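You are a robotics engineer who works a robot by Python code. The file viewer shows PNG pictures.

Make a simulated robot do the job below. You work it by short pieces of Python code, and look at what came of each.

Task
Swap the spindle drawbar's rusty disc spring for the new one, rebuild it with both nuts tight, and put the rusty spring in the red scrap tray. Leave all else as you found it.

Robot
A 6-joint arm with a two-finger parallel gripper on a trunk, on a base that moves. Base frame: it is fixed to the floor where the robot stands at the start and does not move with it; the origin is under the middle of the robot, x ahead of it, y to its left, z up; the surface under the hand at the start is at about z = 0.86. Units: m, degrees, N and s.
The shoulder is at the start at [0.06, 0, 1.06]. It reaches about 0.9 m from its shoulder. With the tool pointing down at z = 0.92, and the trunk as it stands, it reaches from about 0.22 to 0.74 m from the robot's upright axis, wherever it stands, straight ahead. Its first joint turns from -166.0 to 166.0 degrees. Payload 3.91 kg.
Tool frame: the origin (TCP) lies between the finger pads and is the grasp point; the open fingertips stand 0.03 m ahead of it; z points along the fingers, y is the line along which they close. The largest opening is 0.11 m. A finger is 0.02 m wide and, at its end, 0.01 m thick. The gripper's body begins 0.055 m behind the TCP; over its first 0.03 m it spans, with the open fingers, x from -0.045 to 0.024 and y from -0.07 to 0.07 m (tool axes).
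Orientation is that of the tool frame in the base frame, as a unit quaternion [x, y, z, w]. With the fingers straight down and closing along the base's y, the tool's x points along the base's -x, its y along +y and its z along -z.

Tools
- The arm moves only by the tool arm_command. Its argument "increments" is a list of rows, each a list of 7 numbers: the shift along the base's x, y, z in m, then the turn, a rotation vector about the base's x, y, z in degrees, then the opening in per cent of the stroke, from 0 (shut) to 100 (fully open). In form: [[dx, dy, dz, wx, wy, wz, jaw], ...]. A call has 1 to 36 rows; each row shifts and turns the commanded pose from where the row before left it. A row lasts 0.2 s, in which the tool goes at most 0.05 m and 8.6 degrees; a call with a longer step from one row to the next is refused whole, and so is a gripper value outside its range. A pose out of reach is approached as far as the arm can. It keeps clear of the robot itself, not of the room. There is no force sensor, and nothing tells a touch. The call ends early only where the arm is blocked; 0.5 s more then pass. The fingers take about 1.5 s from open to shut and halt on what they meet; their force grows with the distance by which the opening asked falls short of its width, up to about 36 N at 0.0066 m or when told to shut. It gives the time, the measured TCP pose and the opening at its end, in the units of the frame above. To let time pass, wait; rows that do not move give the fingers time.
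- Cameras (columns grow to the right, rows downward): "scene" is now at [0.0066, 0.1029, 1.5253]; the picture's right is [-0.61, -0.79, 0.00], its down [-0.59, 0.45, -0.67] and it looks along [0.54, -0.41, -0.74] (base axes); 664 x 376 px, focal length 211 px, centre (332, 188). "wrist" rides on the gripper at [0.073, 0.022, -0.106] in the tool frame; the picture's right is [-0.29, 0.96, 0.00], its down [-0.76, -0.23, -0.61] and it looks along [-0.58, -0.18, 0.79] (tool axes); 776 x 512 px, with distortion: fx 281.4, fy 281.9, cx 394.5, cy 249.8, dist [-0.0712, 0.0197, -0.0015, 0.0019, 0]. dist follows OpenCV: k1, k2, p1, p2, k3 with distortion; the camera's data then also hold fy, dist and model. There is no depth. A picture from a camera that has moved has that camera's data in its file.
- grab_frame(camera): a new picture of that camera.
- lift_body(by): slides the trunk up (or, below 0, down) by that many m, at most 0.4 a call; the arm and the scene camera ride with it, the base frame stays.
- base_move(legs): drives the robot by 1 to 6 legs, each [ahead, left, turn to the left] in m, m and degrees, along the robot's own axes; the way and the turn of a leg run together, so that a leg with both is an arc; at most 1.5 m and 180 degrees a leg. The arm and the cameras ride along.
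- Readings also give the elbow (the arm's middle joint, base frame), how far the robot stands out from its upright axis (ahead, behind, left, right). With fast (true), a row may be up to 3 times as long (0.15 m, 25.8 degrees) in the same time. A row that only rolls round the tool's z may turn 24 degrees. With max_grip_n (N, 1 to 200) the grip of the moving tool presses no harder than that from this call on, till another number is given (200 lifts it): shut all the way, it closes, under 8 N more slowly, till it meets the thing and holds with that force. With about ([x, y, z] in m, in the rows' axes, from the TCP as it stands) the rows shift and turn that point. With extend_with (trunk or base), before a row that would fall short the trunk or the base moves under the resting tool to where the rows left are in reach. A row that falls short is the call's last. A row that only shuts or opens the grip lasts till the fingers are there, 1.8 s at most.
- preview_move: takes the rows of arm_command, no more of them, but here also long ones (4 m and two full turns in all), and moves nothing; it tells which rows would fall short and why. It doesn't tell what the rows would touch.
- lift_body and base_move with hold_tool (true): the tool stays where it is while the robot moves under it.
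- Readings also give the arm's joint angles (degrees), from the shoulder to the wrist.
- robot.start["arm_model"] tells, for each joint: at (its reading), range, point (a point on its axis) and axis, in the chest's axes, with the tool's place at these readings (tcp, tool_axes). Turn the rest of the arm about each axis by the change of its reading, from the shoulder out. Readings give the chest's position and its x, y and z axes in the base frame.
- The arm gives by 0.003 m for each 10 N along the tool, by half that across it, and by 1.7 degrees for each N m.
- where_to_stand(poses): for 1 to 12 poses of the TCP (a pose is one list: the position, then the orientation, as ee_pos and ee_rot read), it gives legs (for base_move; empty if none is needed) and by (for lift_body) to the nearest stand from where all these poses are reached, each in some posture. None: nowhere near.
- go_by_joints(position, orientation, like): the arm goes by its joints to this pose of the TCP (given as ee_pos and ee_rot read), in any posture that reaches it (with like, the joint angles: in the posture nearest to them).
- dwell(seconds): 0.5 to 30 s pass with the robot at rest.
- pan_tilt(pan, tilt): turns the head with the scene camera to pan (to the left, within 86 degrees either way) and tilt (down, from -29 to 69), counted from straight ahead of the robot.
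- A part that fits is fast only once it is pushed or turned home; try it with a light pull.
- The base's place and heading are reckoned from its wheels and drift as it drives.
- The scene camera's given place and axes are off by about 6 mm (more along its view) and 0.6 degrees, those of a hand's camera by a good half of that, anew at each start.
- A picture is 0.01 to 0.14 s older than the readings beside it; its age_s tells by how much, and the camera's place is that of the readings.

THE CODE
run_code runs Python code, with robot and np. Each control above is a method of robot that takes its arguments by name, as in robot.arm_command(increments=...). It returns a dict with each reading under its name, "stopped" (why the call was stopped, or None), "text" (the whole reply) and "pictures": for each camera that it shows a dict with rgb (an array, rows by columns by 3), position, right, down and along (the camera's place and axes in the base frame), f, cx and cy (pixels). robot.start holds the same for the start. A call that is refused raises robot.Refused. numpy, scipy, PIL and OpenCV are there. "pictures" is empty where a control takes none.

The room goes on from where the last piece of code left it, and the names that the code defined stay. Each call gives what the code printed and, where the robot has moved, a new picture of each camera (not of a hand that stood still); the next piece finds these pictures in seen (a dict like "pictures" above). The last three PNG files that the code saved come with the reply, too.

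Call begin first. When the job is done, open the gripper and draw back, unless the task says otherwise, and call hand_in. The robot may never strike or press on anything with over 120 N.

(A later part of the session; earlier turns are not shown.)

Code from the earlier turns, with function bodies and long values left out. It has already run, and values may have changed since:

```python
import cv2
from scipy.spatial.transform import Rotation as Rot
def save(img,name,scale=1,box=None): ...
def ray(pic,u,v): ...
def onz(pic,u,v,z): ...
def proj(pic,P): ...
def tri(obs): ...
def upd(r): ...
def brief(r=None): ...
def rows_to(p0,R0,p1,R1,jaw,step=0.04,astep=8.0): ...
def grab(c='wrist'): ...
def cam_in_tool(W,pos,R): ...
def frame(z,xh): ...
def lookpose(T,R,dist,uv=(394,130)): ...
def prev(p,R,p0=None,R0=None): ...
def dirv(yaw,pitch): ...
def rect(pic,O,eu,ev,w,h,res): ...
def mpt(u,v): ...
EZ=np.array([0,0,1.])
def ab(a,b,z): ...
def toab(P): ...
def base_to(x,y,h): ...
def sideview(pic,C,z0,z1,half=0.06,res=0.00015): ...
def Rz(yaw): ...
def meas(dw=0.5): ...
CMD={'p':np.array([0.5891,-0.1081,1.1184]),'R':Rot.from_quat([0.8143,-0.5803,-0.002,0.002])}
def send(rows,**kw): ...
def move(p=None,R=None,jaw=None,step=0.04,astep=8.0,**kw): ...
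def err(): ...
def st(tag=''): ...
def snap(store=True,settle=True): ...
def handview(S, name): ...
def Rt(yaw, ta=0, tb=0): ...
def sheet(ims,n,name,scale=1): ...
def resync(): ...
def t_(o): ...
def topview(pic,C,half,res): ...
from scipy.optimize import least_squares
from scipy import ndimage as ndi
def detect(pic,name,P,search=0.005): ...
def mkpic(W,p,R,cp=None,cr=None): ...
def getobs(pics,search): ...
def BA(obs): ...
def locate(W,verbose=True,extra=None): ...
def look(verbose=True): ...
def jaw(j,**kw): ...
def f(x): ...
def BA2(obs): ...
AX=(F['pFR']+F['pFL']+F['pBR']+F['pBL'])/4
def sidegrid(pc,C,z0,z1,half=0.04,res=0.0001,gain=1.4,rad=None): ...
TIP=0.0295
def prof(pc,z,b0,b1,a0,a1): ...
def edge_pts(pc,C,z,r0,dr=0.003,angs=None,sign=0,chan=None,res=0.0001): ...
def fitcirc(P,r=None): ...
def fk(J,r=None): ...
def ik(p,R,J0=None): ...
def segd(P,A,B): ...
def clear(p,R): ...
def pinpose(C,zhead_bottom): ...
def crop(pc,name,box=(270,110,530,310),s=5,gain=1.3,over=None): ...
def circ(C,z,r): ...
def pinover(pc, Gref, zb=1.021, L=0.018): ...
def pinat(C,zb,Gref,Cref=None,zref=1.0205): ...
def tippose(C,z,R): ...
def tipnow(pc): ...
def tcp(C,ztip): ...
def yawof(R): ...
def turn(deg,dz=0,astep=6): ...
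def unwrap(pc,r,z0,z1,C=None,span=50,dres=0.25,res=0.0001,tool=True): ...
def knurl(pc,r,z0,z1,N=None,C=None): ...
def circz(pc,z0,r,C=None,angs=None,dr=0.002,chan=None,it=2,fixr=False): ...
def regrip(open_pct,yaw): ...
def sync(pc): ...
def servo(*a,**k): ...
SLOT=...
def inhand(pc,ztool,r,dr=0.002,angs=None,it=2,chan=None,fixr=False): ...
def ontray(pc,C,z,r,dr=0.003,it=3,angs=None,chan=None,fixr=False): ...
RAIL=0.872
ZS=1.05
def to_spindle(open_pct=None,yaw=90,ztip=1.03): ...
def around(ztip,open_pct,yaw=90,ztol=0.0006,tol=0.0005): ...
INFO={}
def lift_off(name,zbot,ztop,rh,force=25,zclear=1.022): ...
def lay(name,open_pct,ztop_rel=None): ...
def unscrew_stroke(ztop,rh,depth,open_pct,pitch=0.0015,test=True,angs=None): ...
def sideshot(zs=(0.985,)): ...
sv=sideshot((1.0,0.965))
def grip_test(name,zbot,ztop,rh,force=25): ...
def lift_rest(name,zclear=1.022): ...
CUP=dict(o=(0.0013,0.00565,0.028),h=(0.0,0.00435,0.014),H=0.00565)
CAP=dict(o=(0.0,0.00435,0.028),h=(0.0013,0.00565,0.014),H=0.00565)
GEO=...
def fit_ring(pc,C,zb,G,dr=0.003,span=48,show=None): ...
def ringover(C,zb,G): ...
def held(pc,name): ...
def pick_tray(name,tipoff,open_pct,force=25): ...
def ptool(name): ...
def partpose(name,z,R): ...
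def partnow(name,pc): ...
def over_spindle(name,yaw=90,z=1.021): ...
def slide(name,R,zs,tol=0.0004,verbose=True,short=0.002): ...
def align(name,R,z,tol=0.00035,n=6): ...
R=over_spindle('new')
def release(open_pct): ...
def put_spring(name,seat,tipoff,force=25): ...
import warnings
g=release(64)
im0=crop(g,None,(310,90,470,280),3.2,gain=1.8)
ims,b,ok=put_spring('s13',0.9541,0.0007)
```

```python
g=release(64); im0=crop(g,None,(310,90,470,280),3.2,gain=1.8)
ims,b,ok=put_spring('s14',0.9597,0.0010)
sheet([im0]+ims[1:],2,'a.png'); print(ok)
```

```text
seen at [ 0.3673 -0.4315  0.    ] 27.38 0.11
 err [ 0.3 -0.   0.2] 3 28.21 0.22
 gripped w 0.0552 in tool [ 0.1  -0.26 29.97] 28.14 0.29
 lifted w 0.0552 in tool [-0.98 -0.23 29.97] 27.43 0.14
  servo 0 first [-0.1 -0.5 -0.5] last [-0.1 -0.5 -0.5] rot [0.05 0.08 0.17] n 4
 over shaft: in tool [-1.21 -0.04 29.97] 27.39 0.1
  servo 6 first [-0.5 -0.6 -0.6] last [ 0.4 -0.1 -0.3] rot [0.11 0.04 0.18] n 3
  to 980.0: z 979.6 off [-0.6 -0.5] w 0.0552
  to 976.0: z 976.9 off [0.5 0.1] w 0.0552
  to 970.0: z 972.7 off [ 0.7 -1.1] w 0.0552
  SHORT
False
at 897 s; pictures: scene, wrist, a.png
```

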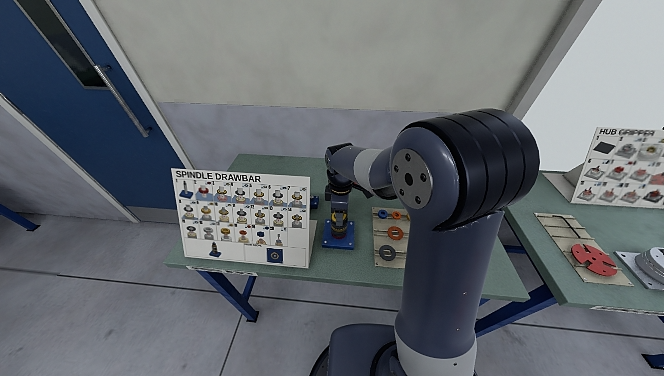

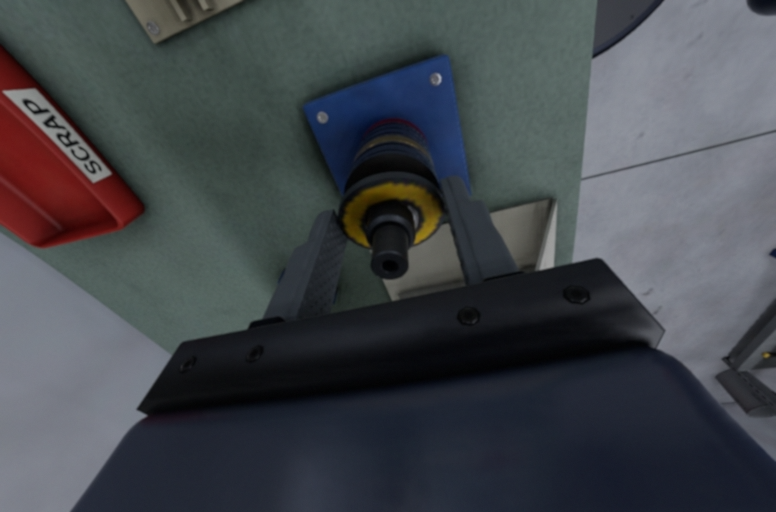

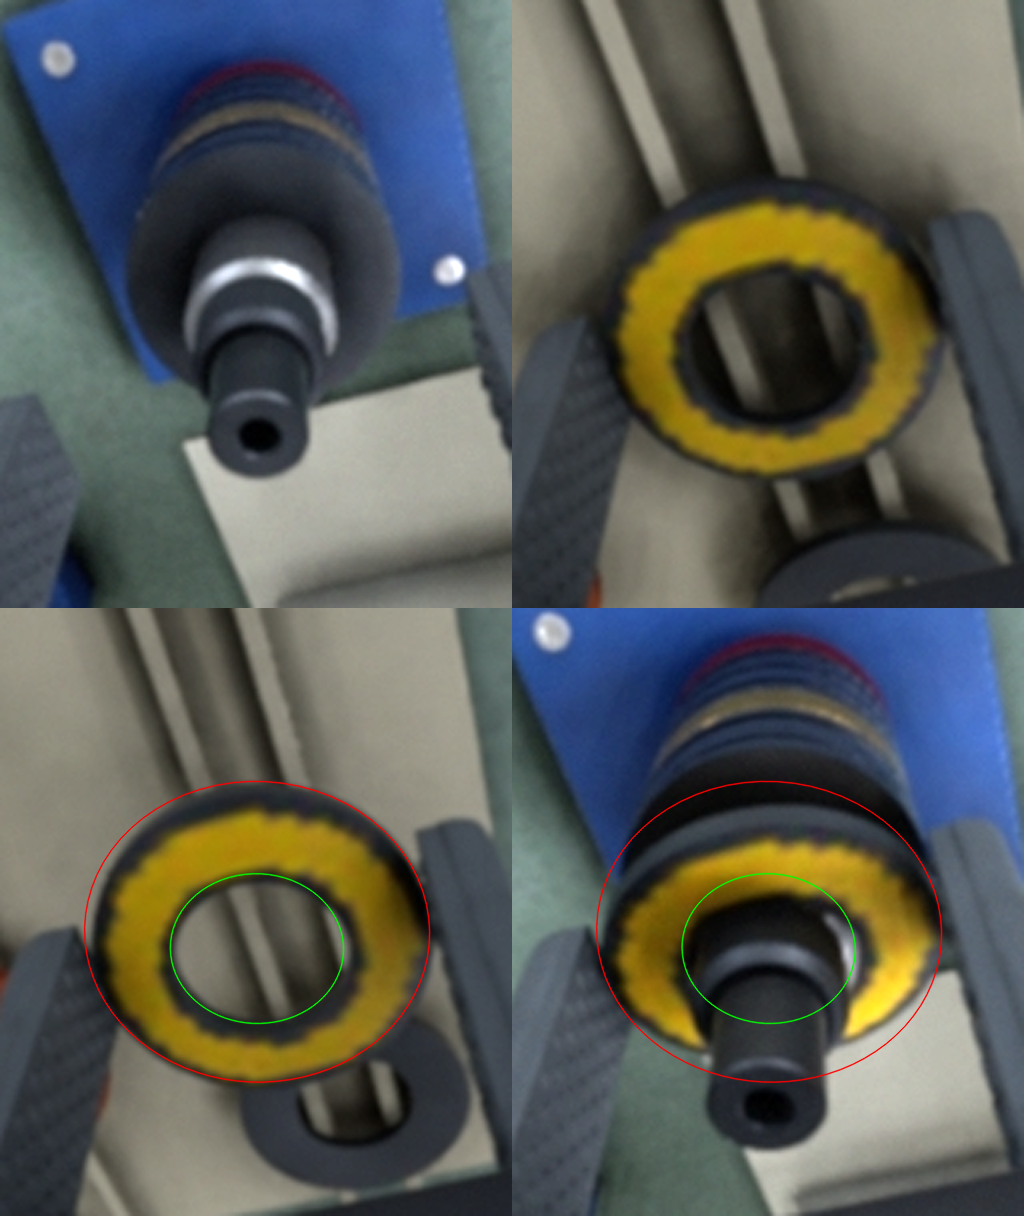

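```python
pics=[]
for dz in (0.004,0.004,0.006,0.008):
    z0=CMD['p'][2]; move(CMD['p']+EZ*dz,step=0.002); pc=look(False); print(round((pc['p'][2]-z0)*1e3,1),np.round(toab(pc['p']-AX)[:2]*1e3,1),pc['w']); sync(pc); pics.append(pc)
sheet([crop(g,None,(310,130,470,300),4,gain=1.8) for g in pics],2,'a.png')
```

```text
0.0 [ 0.3 -1.9] 0.0552
3.1 [ 0.1 -1.5] 0.0552
6.4 [ 0.1 -1.3] 0.0552
8.8 [-0.1 -1. ] 0.0552
at 904 s; pictures: scene, wrist, a.png
```

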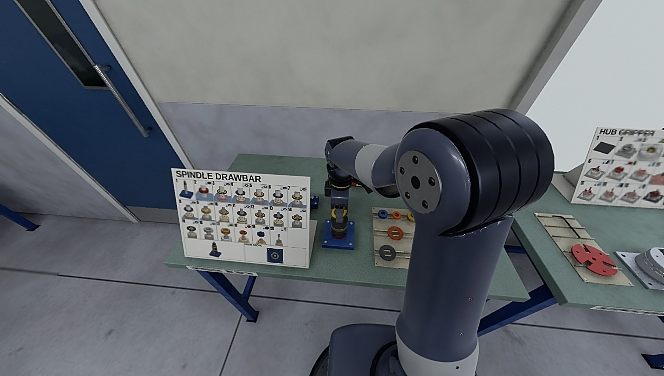

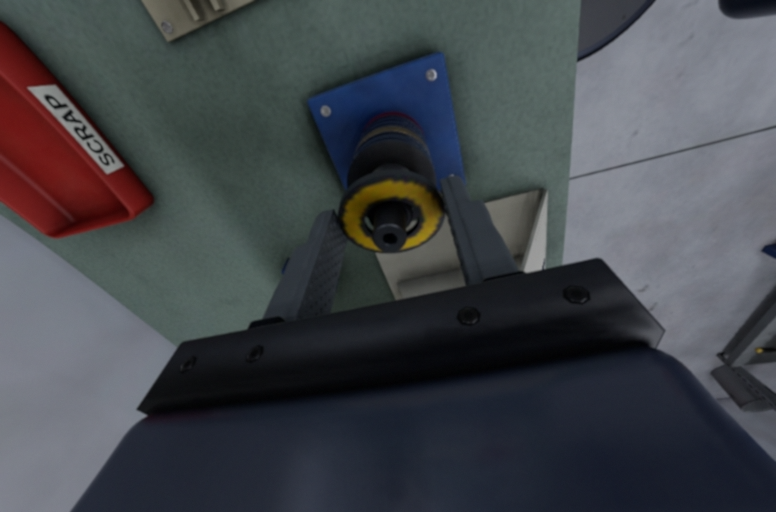

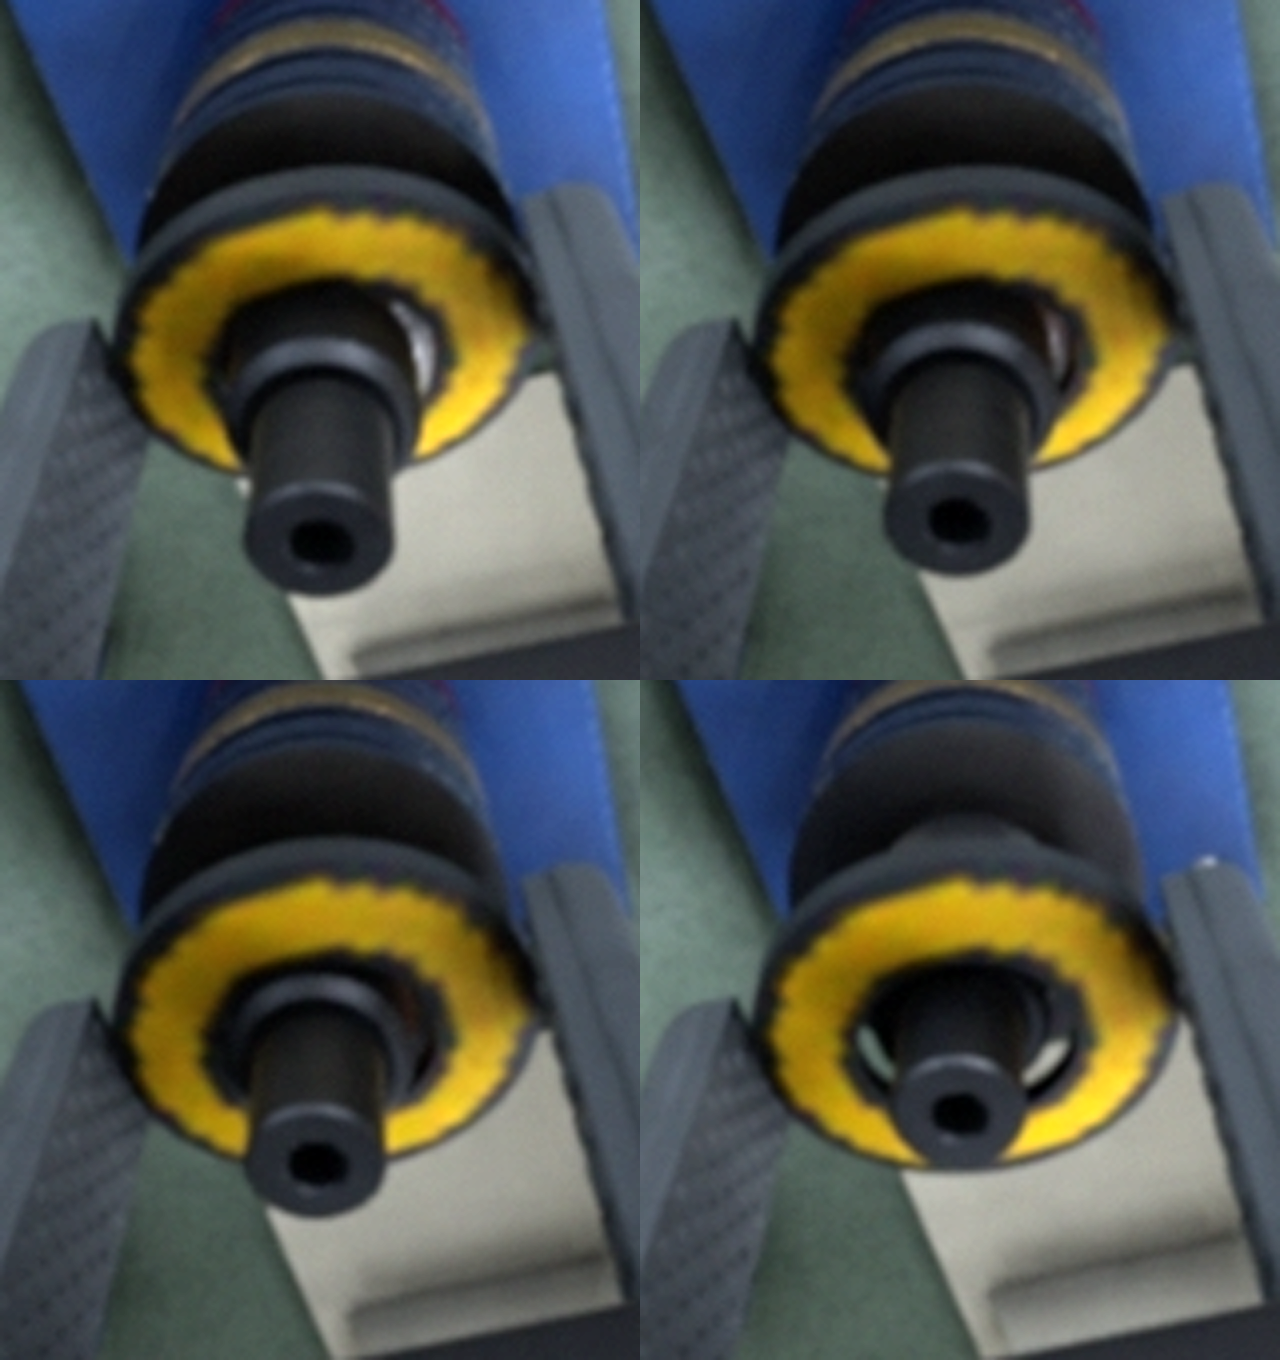

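```python
move(CMD['p']+EZ*0.035,step=0.005); move(tcp(AX,ZS+0.01)); pc=look(False); sync(pc)
move(np.r_[SLOT['s14'][:2],CMD['p'][2]]); move(tcp(ab(0.3654,-0.435,0),0.93)); pc=look(); sync(pc)
def fit_pose(pc,G,x0,span=55,chan=(0,0,1)):
    """x=(x,y,z of the lowest-plane centre in the tool, tilt about tool y) from the outer silhouette"""
    x=np.array(x0,float); img=(pc['rgb'].astype(np.float32)@np.array(chan,np.float32)); tc=mkpic(pc,np.zeros(3),Rot.identity())
    def pts(x,ang,h,r):
        Rr=Rot.from_euler('y',x[3],degrees=True); a=np.radians(ang)
        return Rr.apply(np.stack([r*np.cos(a),r*np.sin(a),-h+0*a+0.002],1))+np.array([x[0],x[1],x[2]-2])*1e-3
    near=np.arange(-span,span+1,3.); far=near+180
    def model(x,dr=0): return np.vstack([proj(tc,pts(x,near,G['o'][0],G['o'][2]+dr)),proj(tc,pts(x,far,G['o'][1],G['o'][2]+dr))])
    for sr in (8,4,2,2):
        q=model(x); n=model(x,0.001)-q; n/=np.linalg.norm(n,axis=1)[:,None]
        tt=np.arange(-sr,sr,0.1); Q=(q[:,None,:]+n[:,None,:]*tt[None,:,None]).astype(np.float32)
        g=ndi.gaussian_filter1d(cv2.remap(img,Q[...,0],Q[...,1],cv2.INTER_CUBIC),5,axis=1,order=1); e=q+n*tt[g.argmax(1)][:,None]
        s=least_squares(lambda y:np.r_[((model(y,-0.00025)-e)*n).sum(1),(y[2]-x0[2])*2,(y[1]-0.3)*0.5],x,loss='cauchy',f_scale=0.5); x=s.x
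    return x,np.median(np.abs(s.fun)),[(pc['p']+pc['R'].apply(pts(x,np.arange(0,361,5.),h,G['o'][2])),c) for h,c in ((G['o'][0],(0,255,0)),(G['o'][1],(255,0,0)))]
x,res,ov=fit_pose(pc,CAP,[-2,0.3,30,12]); print(x,res)
crop(pc,'a.png',(310,130,470,300),5,over=ov);
```

```text
loc [ 0.3668 -0.4326  0.9597] -cmd [1.4 2.4 0.2] [ 0.07 -0.04  0.01] [] w 0.0552
[-2.7416 -0.0673 30.0183 13.0145] 0.15305842979855344
at 911 s; pictures: scene, wrist, a.png
```

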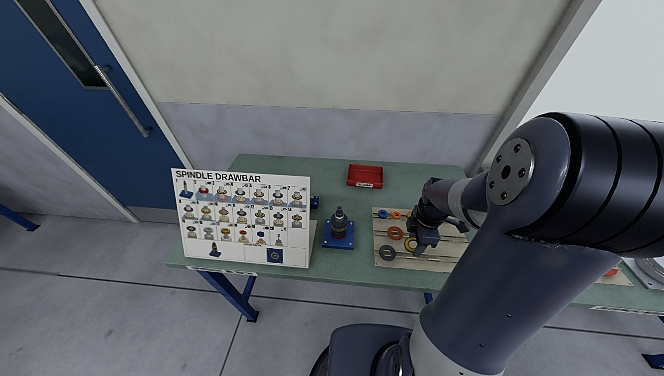

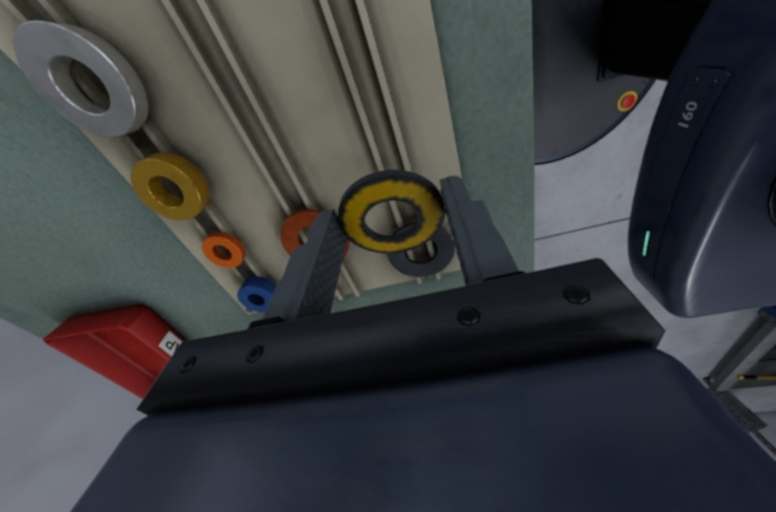

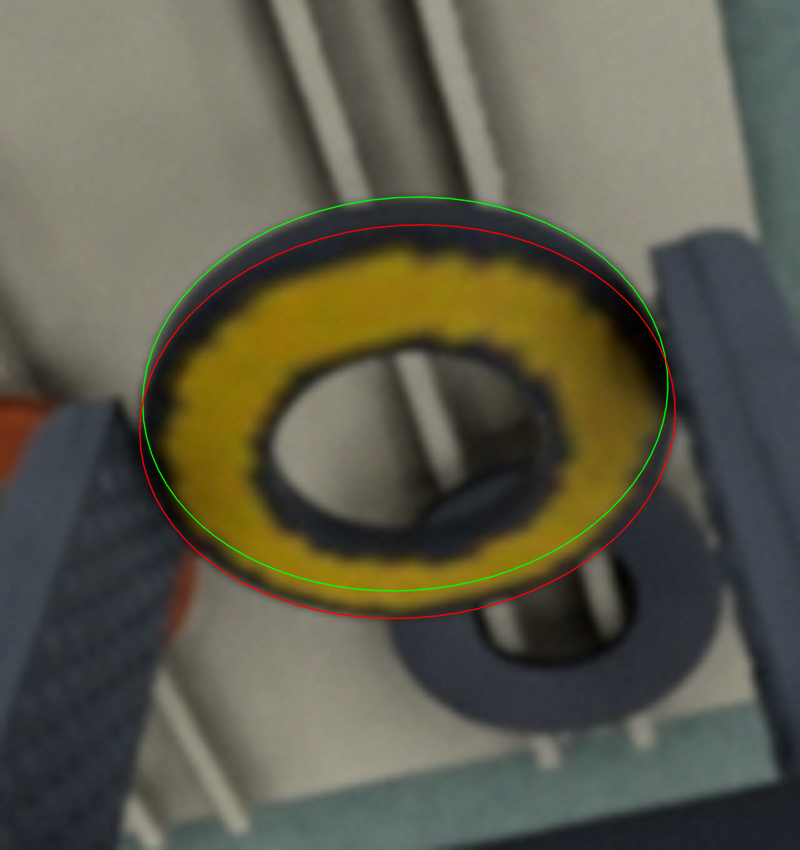

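```python
Rl=Rz(90)*Rot.from_euler('y',-x[3],degrees=True)
ct=Rot.from_euler('y',x[3],degrees=True).apply([0,0,0.002])+np.array([x[0],x[1],x[2]-2])*1e-3
C=ab(0.3654,-0.48,0)
move(C+EZ*(RAIL+0.04)-Rl.apply(ct),Rl); move(C+EZ*(RAIL+0.008)-Rl.apply(ct),Rl,step=0.015)
pc=servo(C+EZ*(RAIL+0.005)-Rl.apply(ct),Rl,n=3,tol=0.001,ztol=0.001); x2,res,ov=fit_pose(pc,CAP,x); print(x2,res)
move(C+EZ*(RAIL-0.0003)-Rl.apply(ct),Rl,step=0.002); a=look()
jaw(64); move(CMD['p']+EZ*0.035,step=0.015); move(tcp(C,RAIL+0.035),Rz(90)); b=look(); sync(b)
def fit_ring(pc,C,zb,G,dr=0.003,span=48,show=None):
    C=np.array([C[0],C[1],0.0]); chan=(0,0,1) if G in (CAP,CUP) else G.get('chan')
    for it in range(3):
        ax=yawof(pc['R']); far=ax+np.arange(-span,span+1,3); near=far+180
        _,P1,_=edge_pts(pc,C,zb+G['o'][1],G['o'][2],dr,far,chan=chan)
        _,P2,_=edge_pts(pc,C,zb+G['o'][0],G['o'][2],dr,near,chan=chan)
        A=np.array([toab(q)[:2] for q in np.vstack([P1,P2])]); c0=toab(C)[:2]
        s=least_squares(lambda x:np.r_[(np.linalg.norm(A-x[:2],axis=1)-x[2])*1e3,(x[2]-G['o'][2])*300],[c0[0],c0[1],G['o'][2]],loss='cauchy',f_scale=0.2)
        C=ab(s.x[0],s.x[1],0); dr=max(0.002,dr*0.7)
    return C,round(float(s.x[2]*1e3),2),round(float(np.median(np.abs(s.fun))),2)
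GEO['brass']['chan']=(0,0,1); GEO['orange']['chan']=(-0.5,0,1); GEO['blue']['chan']=(1,0,0)
C2,r_,res=fit_ring(b,C,RAIL,CAP,dr=0.005); print(toab(C2),r_,res); SLOT['s14']=C2
sheet([crop(a,None,(310,110,470,300),4),crop(b,None,(310,110,470,300),4,over=ringover(C2,RAIL,CAP))],2,'a.png')
```

```text
servo 1 first [-1.   0.3 -3.8] last [0.7 0.6 0.1] rot [ 0.16 -0.05  0.08] n 0
[-2.5721  0.1099 30.0064 12.6499] 0.29406451662313443
loc [ 0.3656 -0.4897  0.8997] -cmd [ 0.3 -0.7 -0.7] [ 0.11 -0.06  0.13] [] w 0.0552
loc [ 0.3642 -0.4811  0.9358] -cmd [-1.2 -1.1 -0.7] [ 0.24 -0.11  0.18] [] w 0.0703
[ 0.3654 -0.4821  0.    ] 27.78 0.16
at 919 s; pictures: scene, wrist, a.png
```

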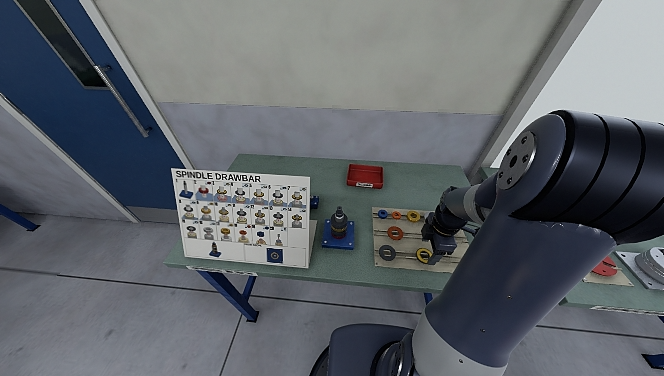

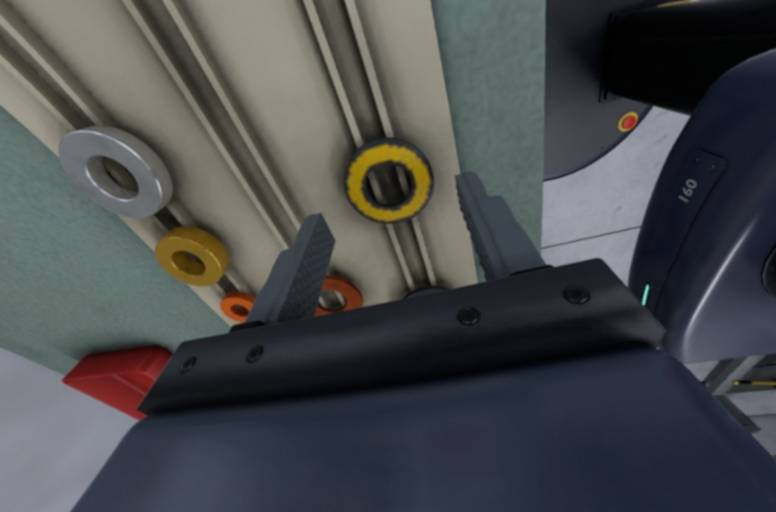

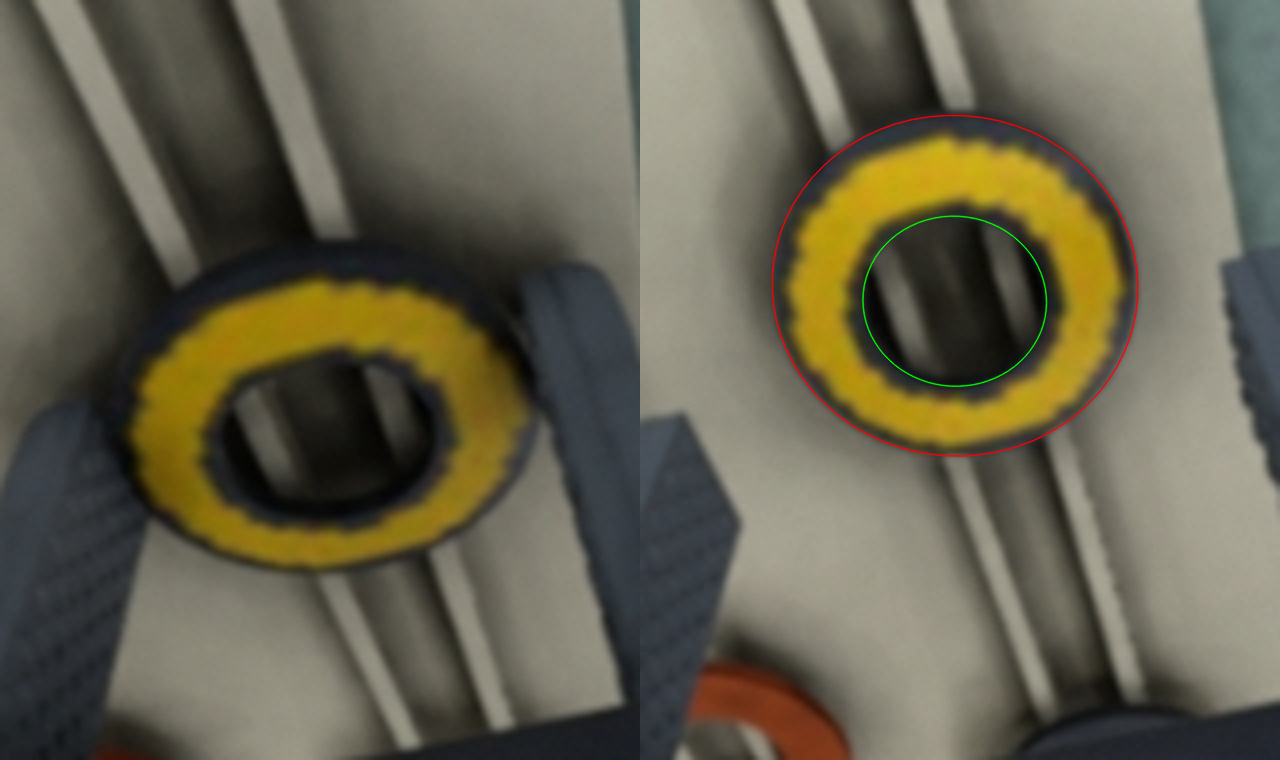

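```python
ims=pick_tray('s14',0.0010,64)
h=look(False); I=INFO['s14']; print(fit_pose(h,CAP,[I['x']*1e3,I['y']*1e3,I['zb']*1e3,0])[:2])
sheet(ims,3,'a.png')
```

```text
seen at [ 0.3653 -0.4815  0.    ] 27.92 0.19
 err [-0.5  0.3 -0.5] 3 27.88 0.17
 gripped w 0.0551 in tool [-0.26  0.03 30.65] 27.96 0.15
 lifted w 0.0551 in tool [-0.35  0.08 30.65] 27.81 0.08
(array([-0.0839,  0.1716, 30.069 ,  0.4057]), np.float64(0.08711118145559421))
at 929 s; pictures: scene, wrist, a.png
```

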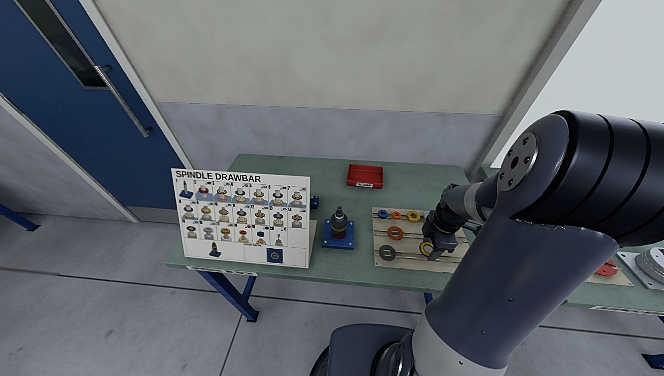

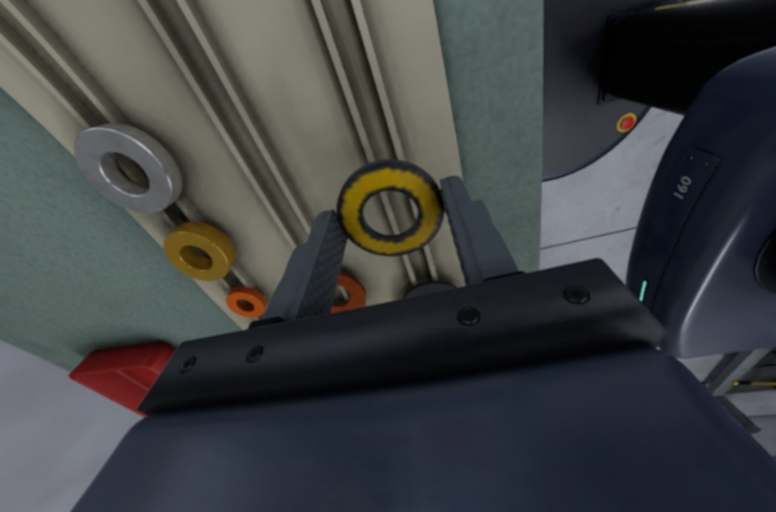

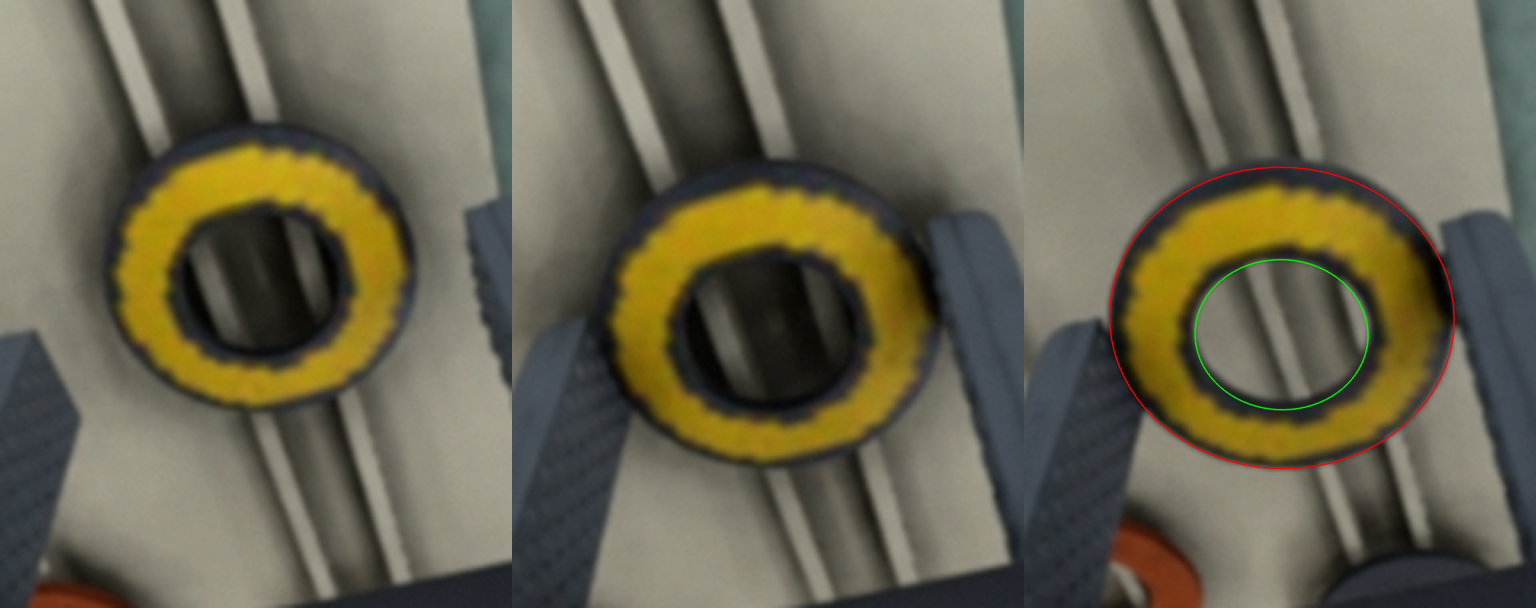

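```python
def put_held(name,seat):
    R=over_spindle(name); a=align(name,R,1.020,tol=0.0008,n=3)
    b,ok=slide(name,R,[1.008,0.999,0.991,0.985],verbose=False)
    if not ok: return b,False
    b=align(name,R,0.982)
    zs=[z for z in (0.979,0.9765,0.974,0.970,0.965) if z>seat+0.0035]+[seat+0.0025,seat+0.0004]
    b,ok=slide(name,R,zs,short=0.0016)
    return b,ok
b,ok=put_held('s14',0.9597); print(ok)
crop(b,'a.png',(310,110,470,300),4,gain=1.8,over=ringover(partnow('s14',b),partnow('s14',b)[2],CAP));
```

```text
servo 1 first [-0.5  0.6 -1.6] last [0.4 0.2 0.3] rot [ 0.   -0.04  0.3 ] n 4
  servo 3 first [ 0.2  0.  -3.5] last [0.2 0.1 0. ] rot [ 0.03 -0.07  0.29] n 3
  to 979.0: z 979.6 off [-0.7 -0.4] w 0.0551
  to 976.5: z 976.7 off [0.  0.8] w 0.0551
  to 974.0: z 973.7 off [0.2 0.4] w 0.0551
  to 970.0: z 970.6 off [0.1 0.3] w 0.0551
  to 965.0: z 964.8 off [0.3 0.2] w 0.0551
  to 962.2: z 961.9 off [0.2 0.3] w 0.0551
  to 960.1: z 960.5 off [0.2 0.1] w 0.0551
True
at 955 s; pictures: scene, wrist, a.png
```

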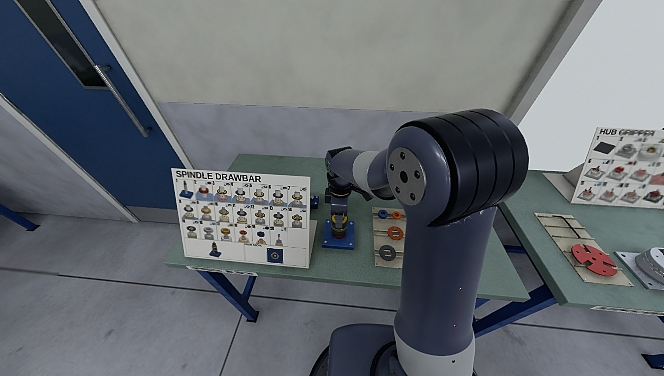

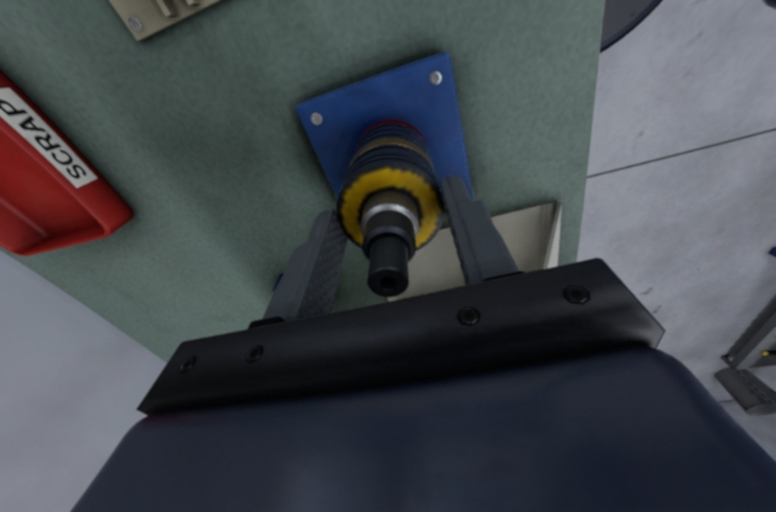

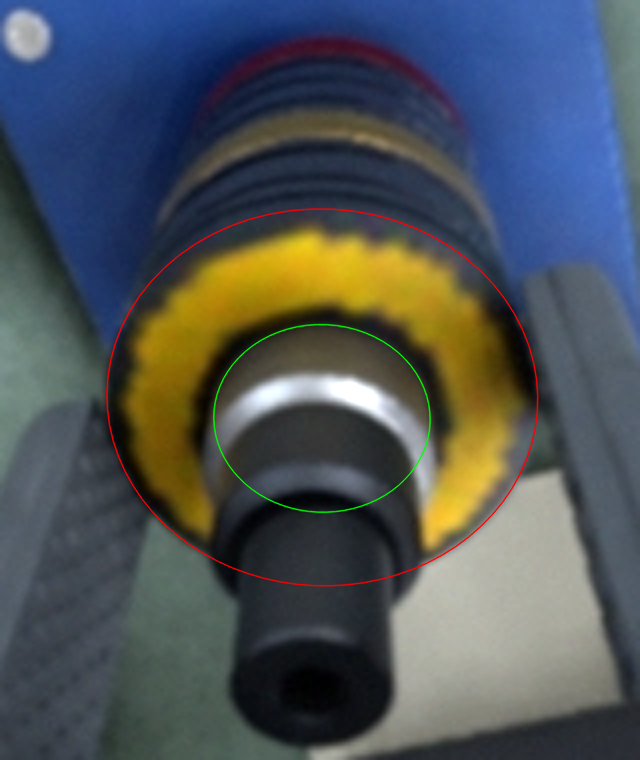

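```python
g=release(64); im0=crop(g,None,(310,90,470,280),3.2,gain=1.8)
ims=pick_tray('s15',0.0007,64)
h=look(False); I=INFO['s15']; print(fit_pose(h,CUP,[I['x']*1e3,I['y']*1e3,I['zb']*1e3,0])[:2])
sheet([im0]+ims[1:],3,'a.png')
```

```text
seen at [ 0.3657 -0.3607  0.    ] 28.86 0.11
 err [ 0.6  0.  -0.5] 2 29.12 0.18
 gripped w 0.0552 in tool [-0.    0.   30.99] 28.94 0.15
 lifted w 0.0552 in tool [-1.27  0.12 31.  ] 27.81 0.06
(array([-1.2057,  0.1464, 30.9544, -0.103 ]), np.float64(0.08738924294629634))
at 973 s; pictures: scene, wrist, a.png
```

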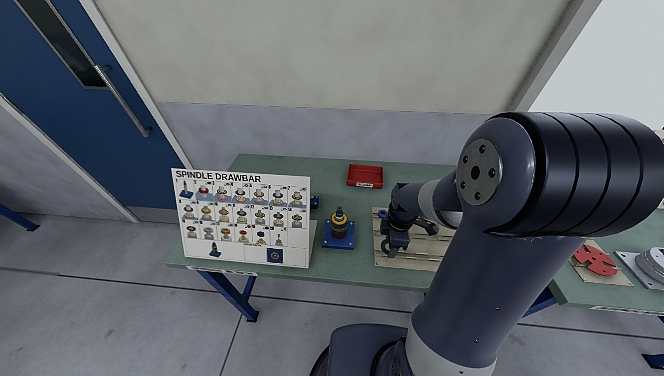

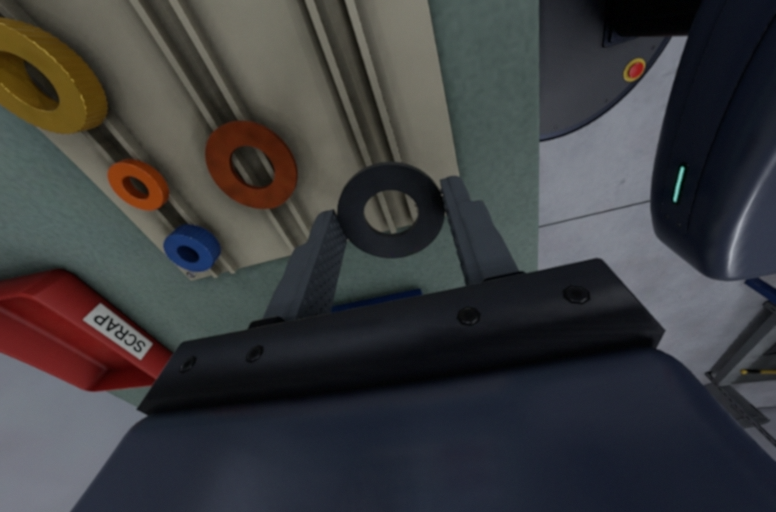

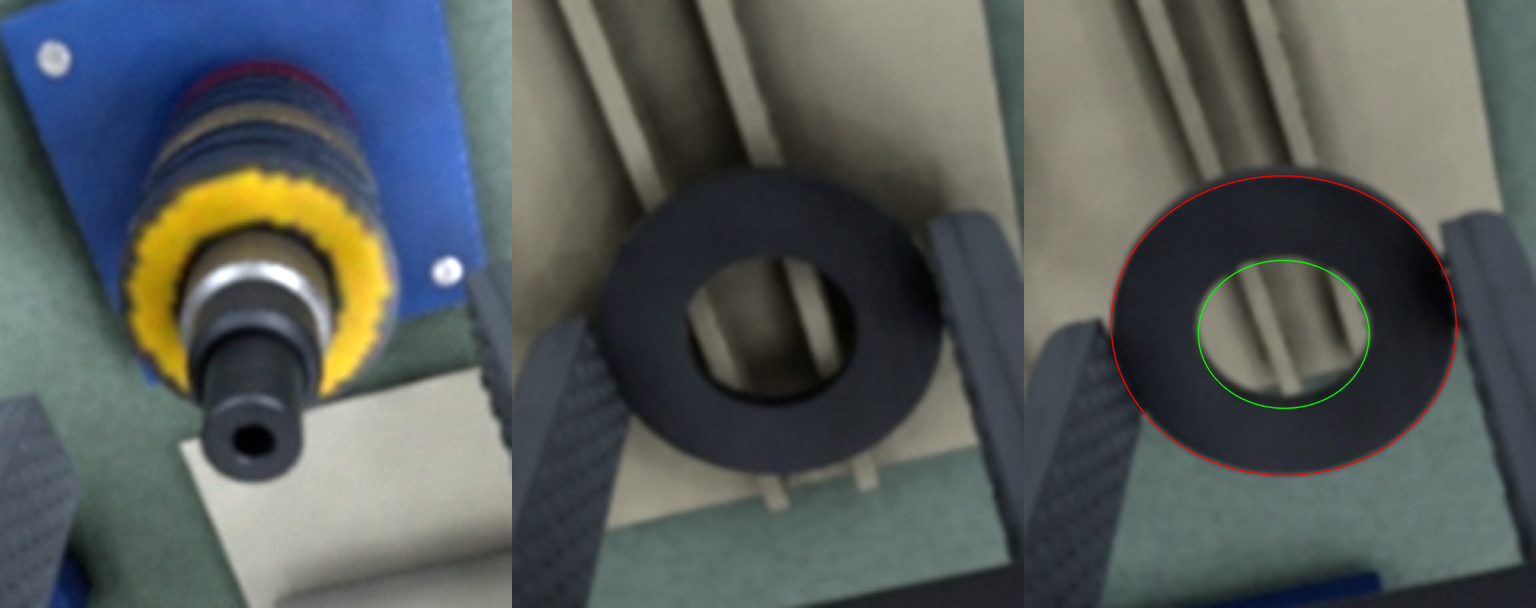

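```python
b,ok=put_held('s15',0.9653); print(ok)
crop(b,'a.png',(310,110,470,300),4,gain=1.8,over=ringover(partnow('s15',b),partnow('s15',b)[2],CUP));
```

```text
servo 2 first [-0.7  0.9 -1.8] last [ 0.   0.5 -0.3] rot [ 0.12 -0.34  0.02] n 4
  servo 4 first [-0.1  0.1 -3.6] last [ 0.1 -0.3 -0.1] rot [ 0.21 -0.36  0.04] n 3
  to 979.0: z 978.7 off [0.4 0. ] w 0.0552
  to 976.5: z 976.6 off [0.2 0.1] w 0.0552
  to 974.0: z 974.0 off [0.2 0.1] w 0.0552
  to 970.0: z 969.9 off [-0.   0.2] w 0.0552
  to 967.8: z 968.2 off [0.2 0.1] w 0.0552
  to 965.7: z 965.7 off [0.  0.1] w 0.0552
True
at 999 s; pictures: scene, wrist, a.png
```

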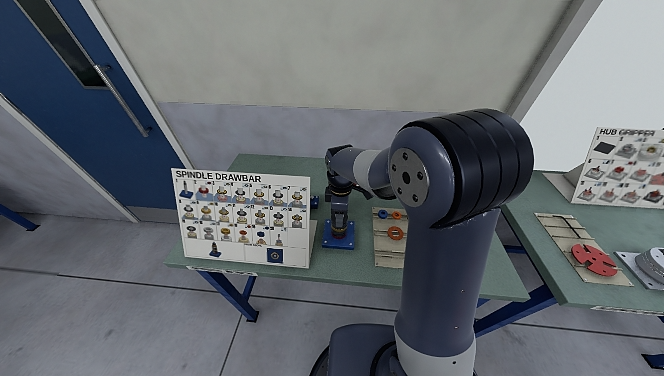

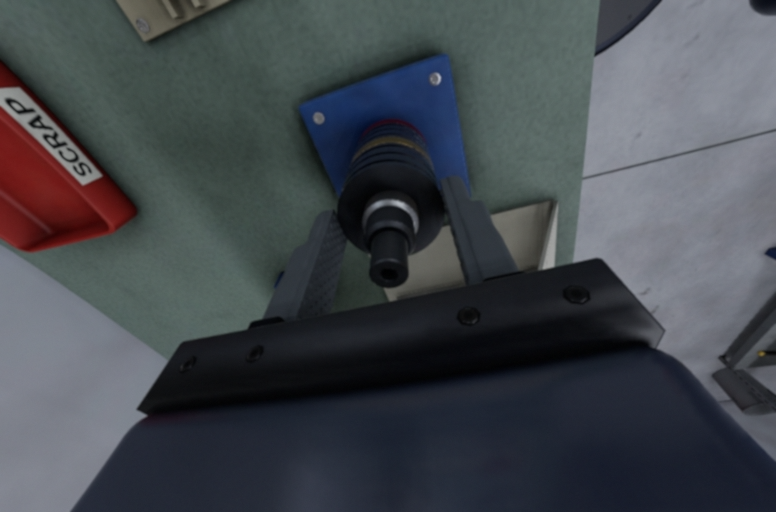

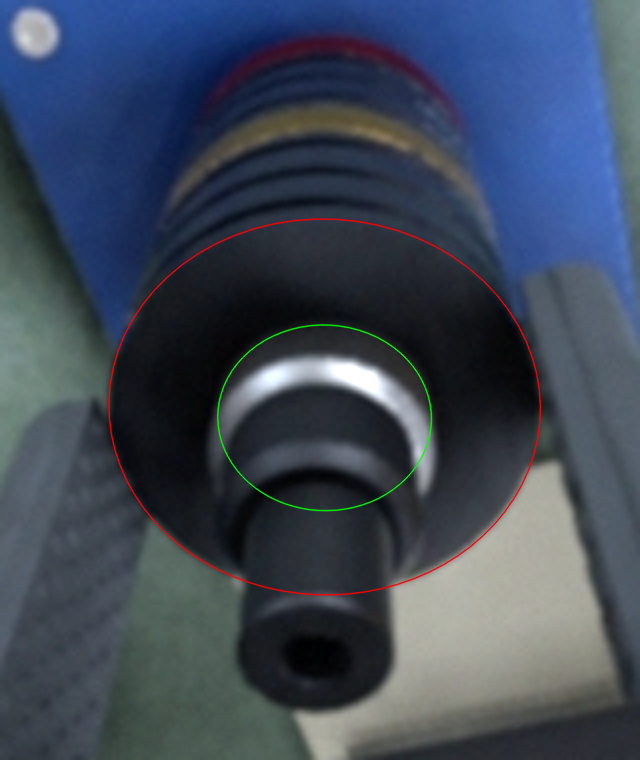

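```python
g=release(64); im0=crop(g,None,(310,90,470,280),3.2,gain=1.8)
GEO['cap']['chan']=(1,0.5,-1.4)
ims=pick_tray('cap',0.002,64,force=30)
h=look(False); I=INFO['cap']; print(fit_pose(h,GEO['cap'],[I['x']*1e3,I['y']*1e3,I['zb']*1e3,0],chan=GEO['cap']['chan'])[:2], inhand(h,I['zb']-0.012,0.014))
sheet([im0]+ims[1:],3,'a.png')
```

```text
seen at [ 0.5247 -0.5369  0.    ] 26.99 0.25
 err [-0.4  0.1 -0.3] 2 27.1 0.29
 gripped w 0.0548 in tool [-0.05 -0.41 32.19] 26.96 0.15
 lifted w 0.055 in tool [ 1.78  0.12 32.18] 27.97 0.22
(array([ 1.7039,  0.0945, 32.3273, -0.1201]), np.float64(0.2944172112646071)) (array([ 1.15, -0.23, 20.18]), 14.74, 0.11)
at 1016 s; pictures: scene, wrist, a.png
```

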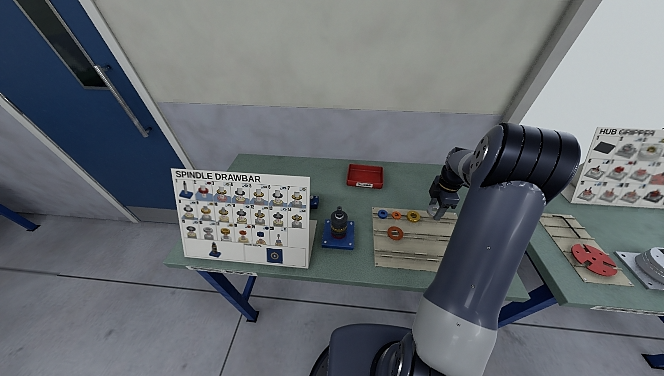

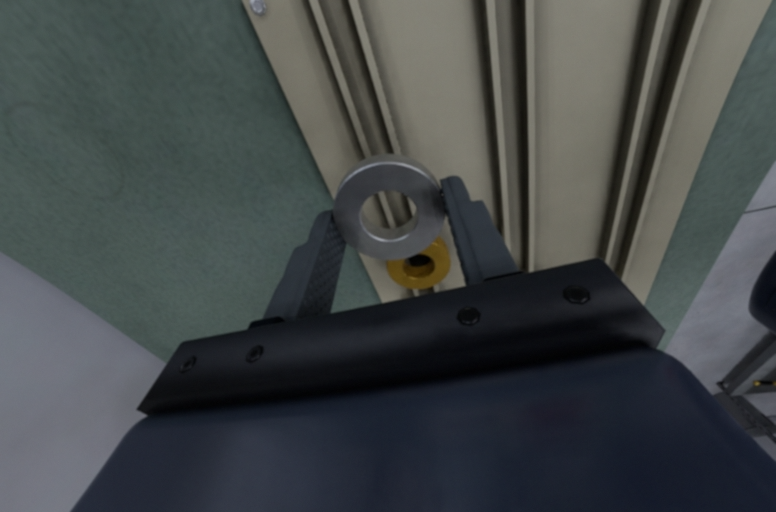

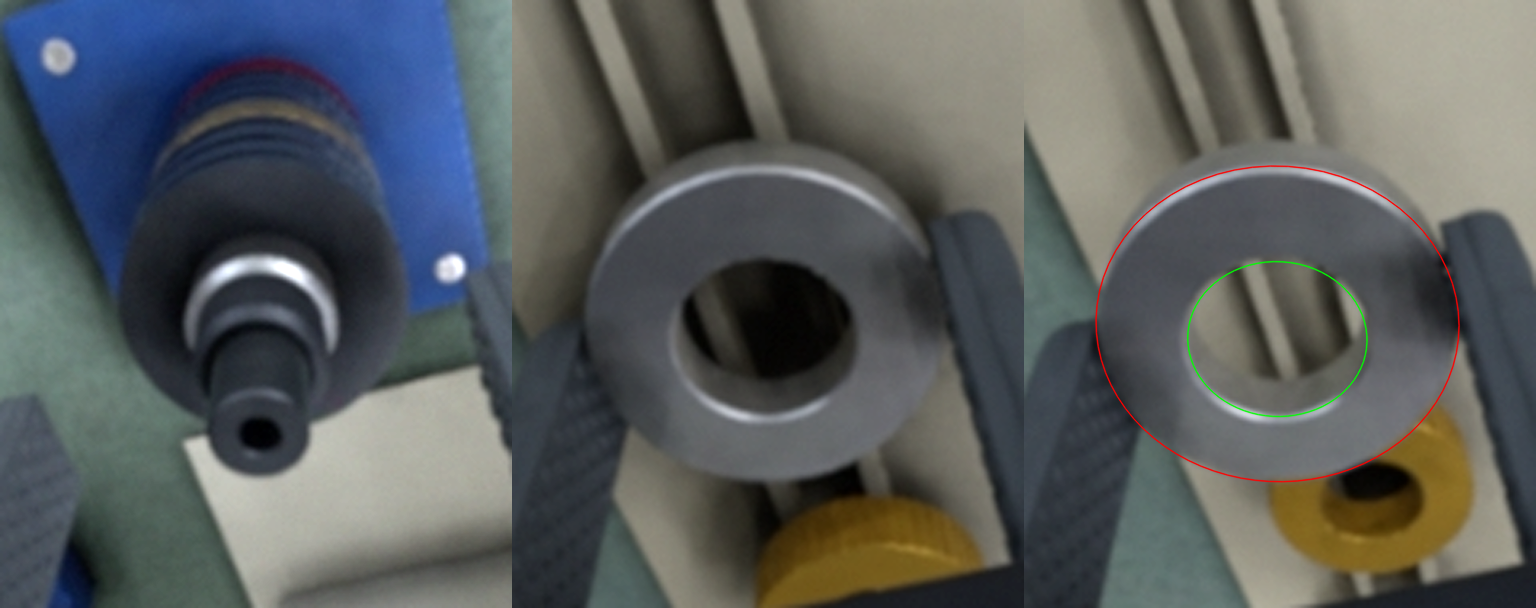

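```python
I=INFO['cap']; q=inhand(I['g'],I['zb']-0.012,0.014,dr=0.003,it=3); print(q)
if abs(q[0][0]-1.7)<0.7:
    I['x']=(q[0][0]*1e-3+I['x'])/2; I['y']=0.0002
    b,ok=put_held('cap',0.971); print(ok)
    crop(b,'a.png',(310,110,470,300),4,gain=1.5,over=ringover(partnow('cap',b),partnow('cap',b)[2],GEO['cap']));
```

```text
(array([ 2.1 ,  0.33, 20.18]), 14.0, 0.11)
  servo 2 first [ 0.   0.2 -0.4] last [-0.1  0.5  0.3] rot [0.29 0.   0.15] n 4
  servo 1 first [ 0.   0.7 -2.5] last [ 0.3  0.  -0.7] rot [0.16 0.   0.17] n 3
  to 979.0: z 978.7 off [0.1 0.7] w 0.055
  to 976.5: z 976.8 off [ 0.1 -0.1] w 0.055
  to 973.5: z 972.9 off [ 0.2 -0.1] w 0.055
  to 971.4: z 971.3 off [ 0.5 -0. ] w 0.055
True
at 1040 s; pictures: scene, wrist, a.png
```

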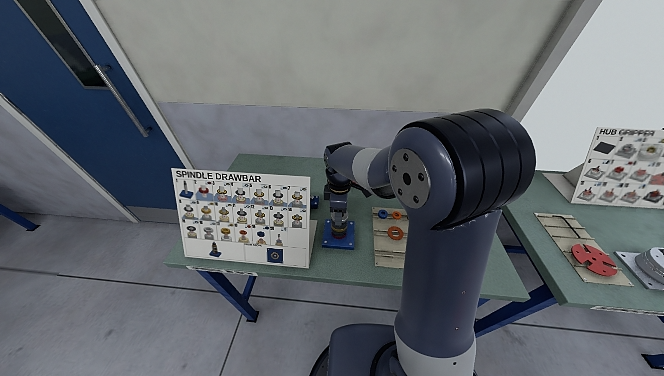

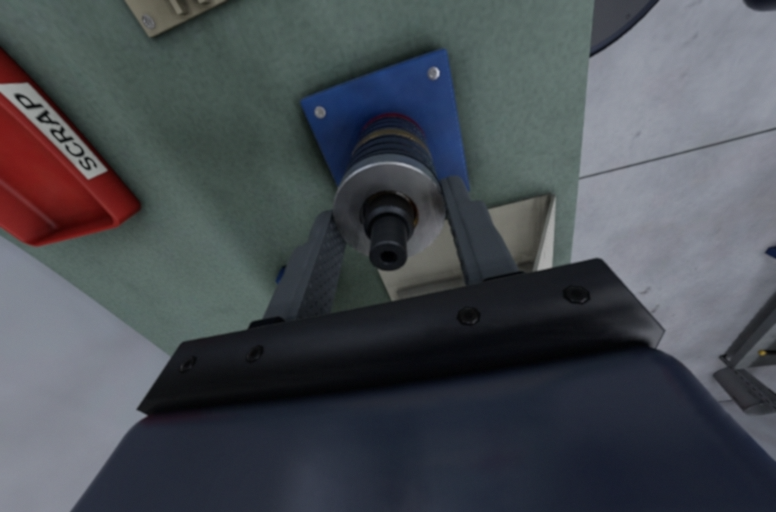

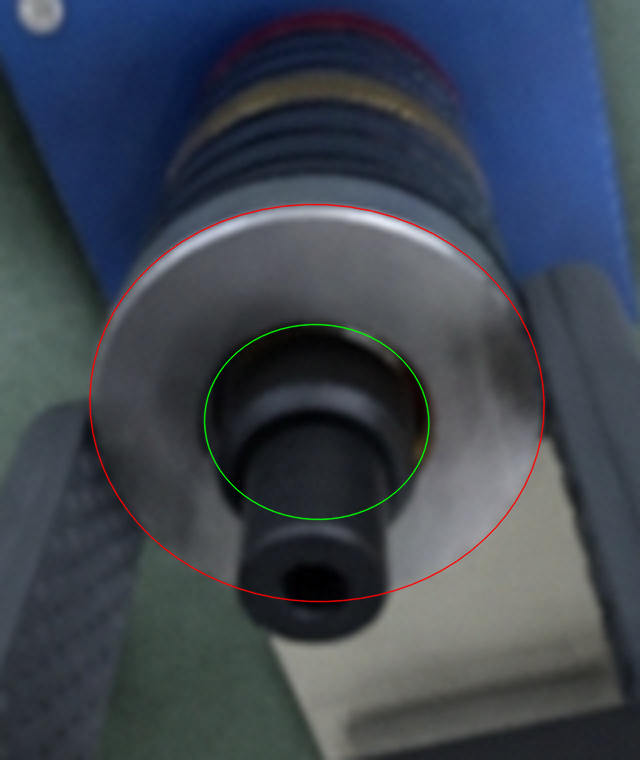

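```python
g=release(64)
sv2=sideshot((0.968,))
sheet([sidegrid(sv[1],AX,0.925,0.99,rad=0.028,gain=2),sidegrid(sv2[0],AX,0.925,0.99,rad=0.028,gain=2)],2,'a.png')
```

```text
loc [ 0.4226 -0.2438  0.957 ] -cmd [-3.2  0.4  0. ] [ 0.19 -0.14 -0.15] ['pFR', 'pFL', 'pBR'] w 0.1101
at 1050 s; pictures: scene, wrist, a.png
```

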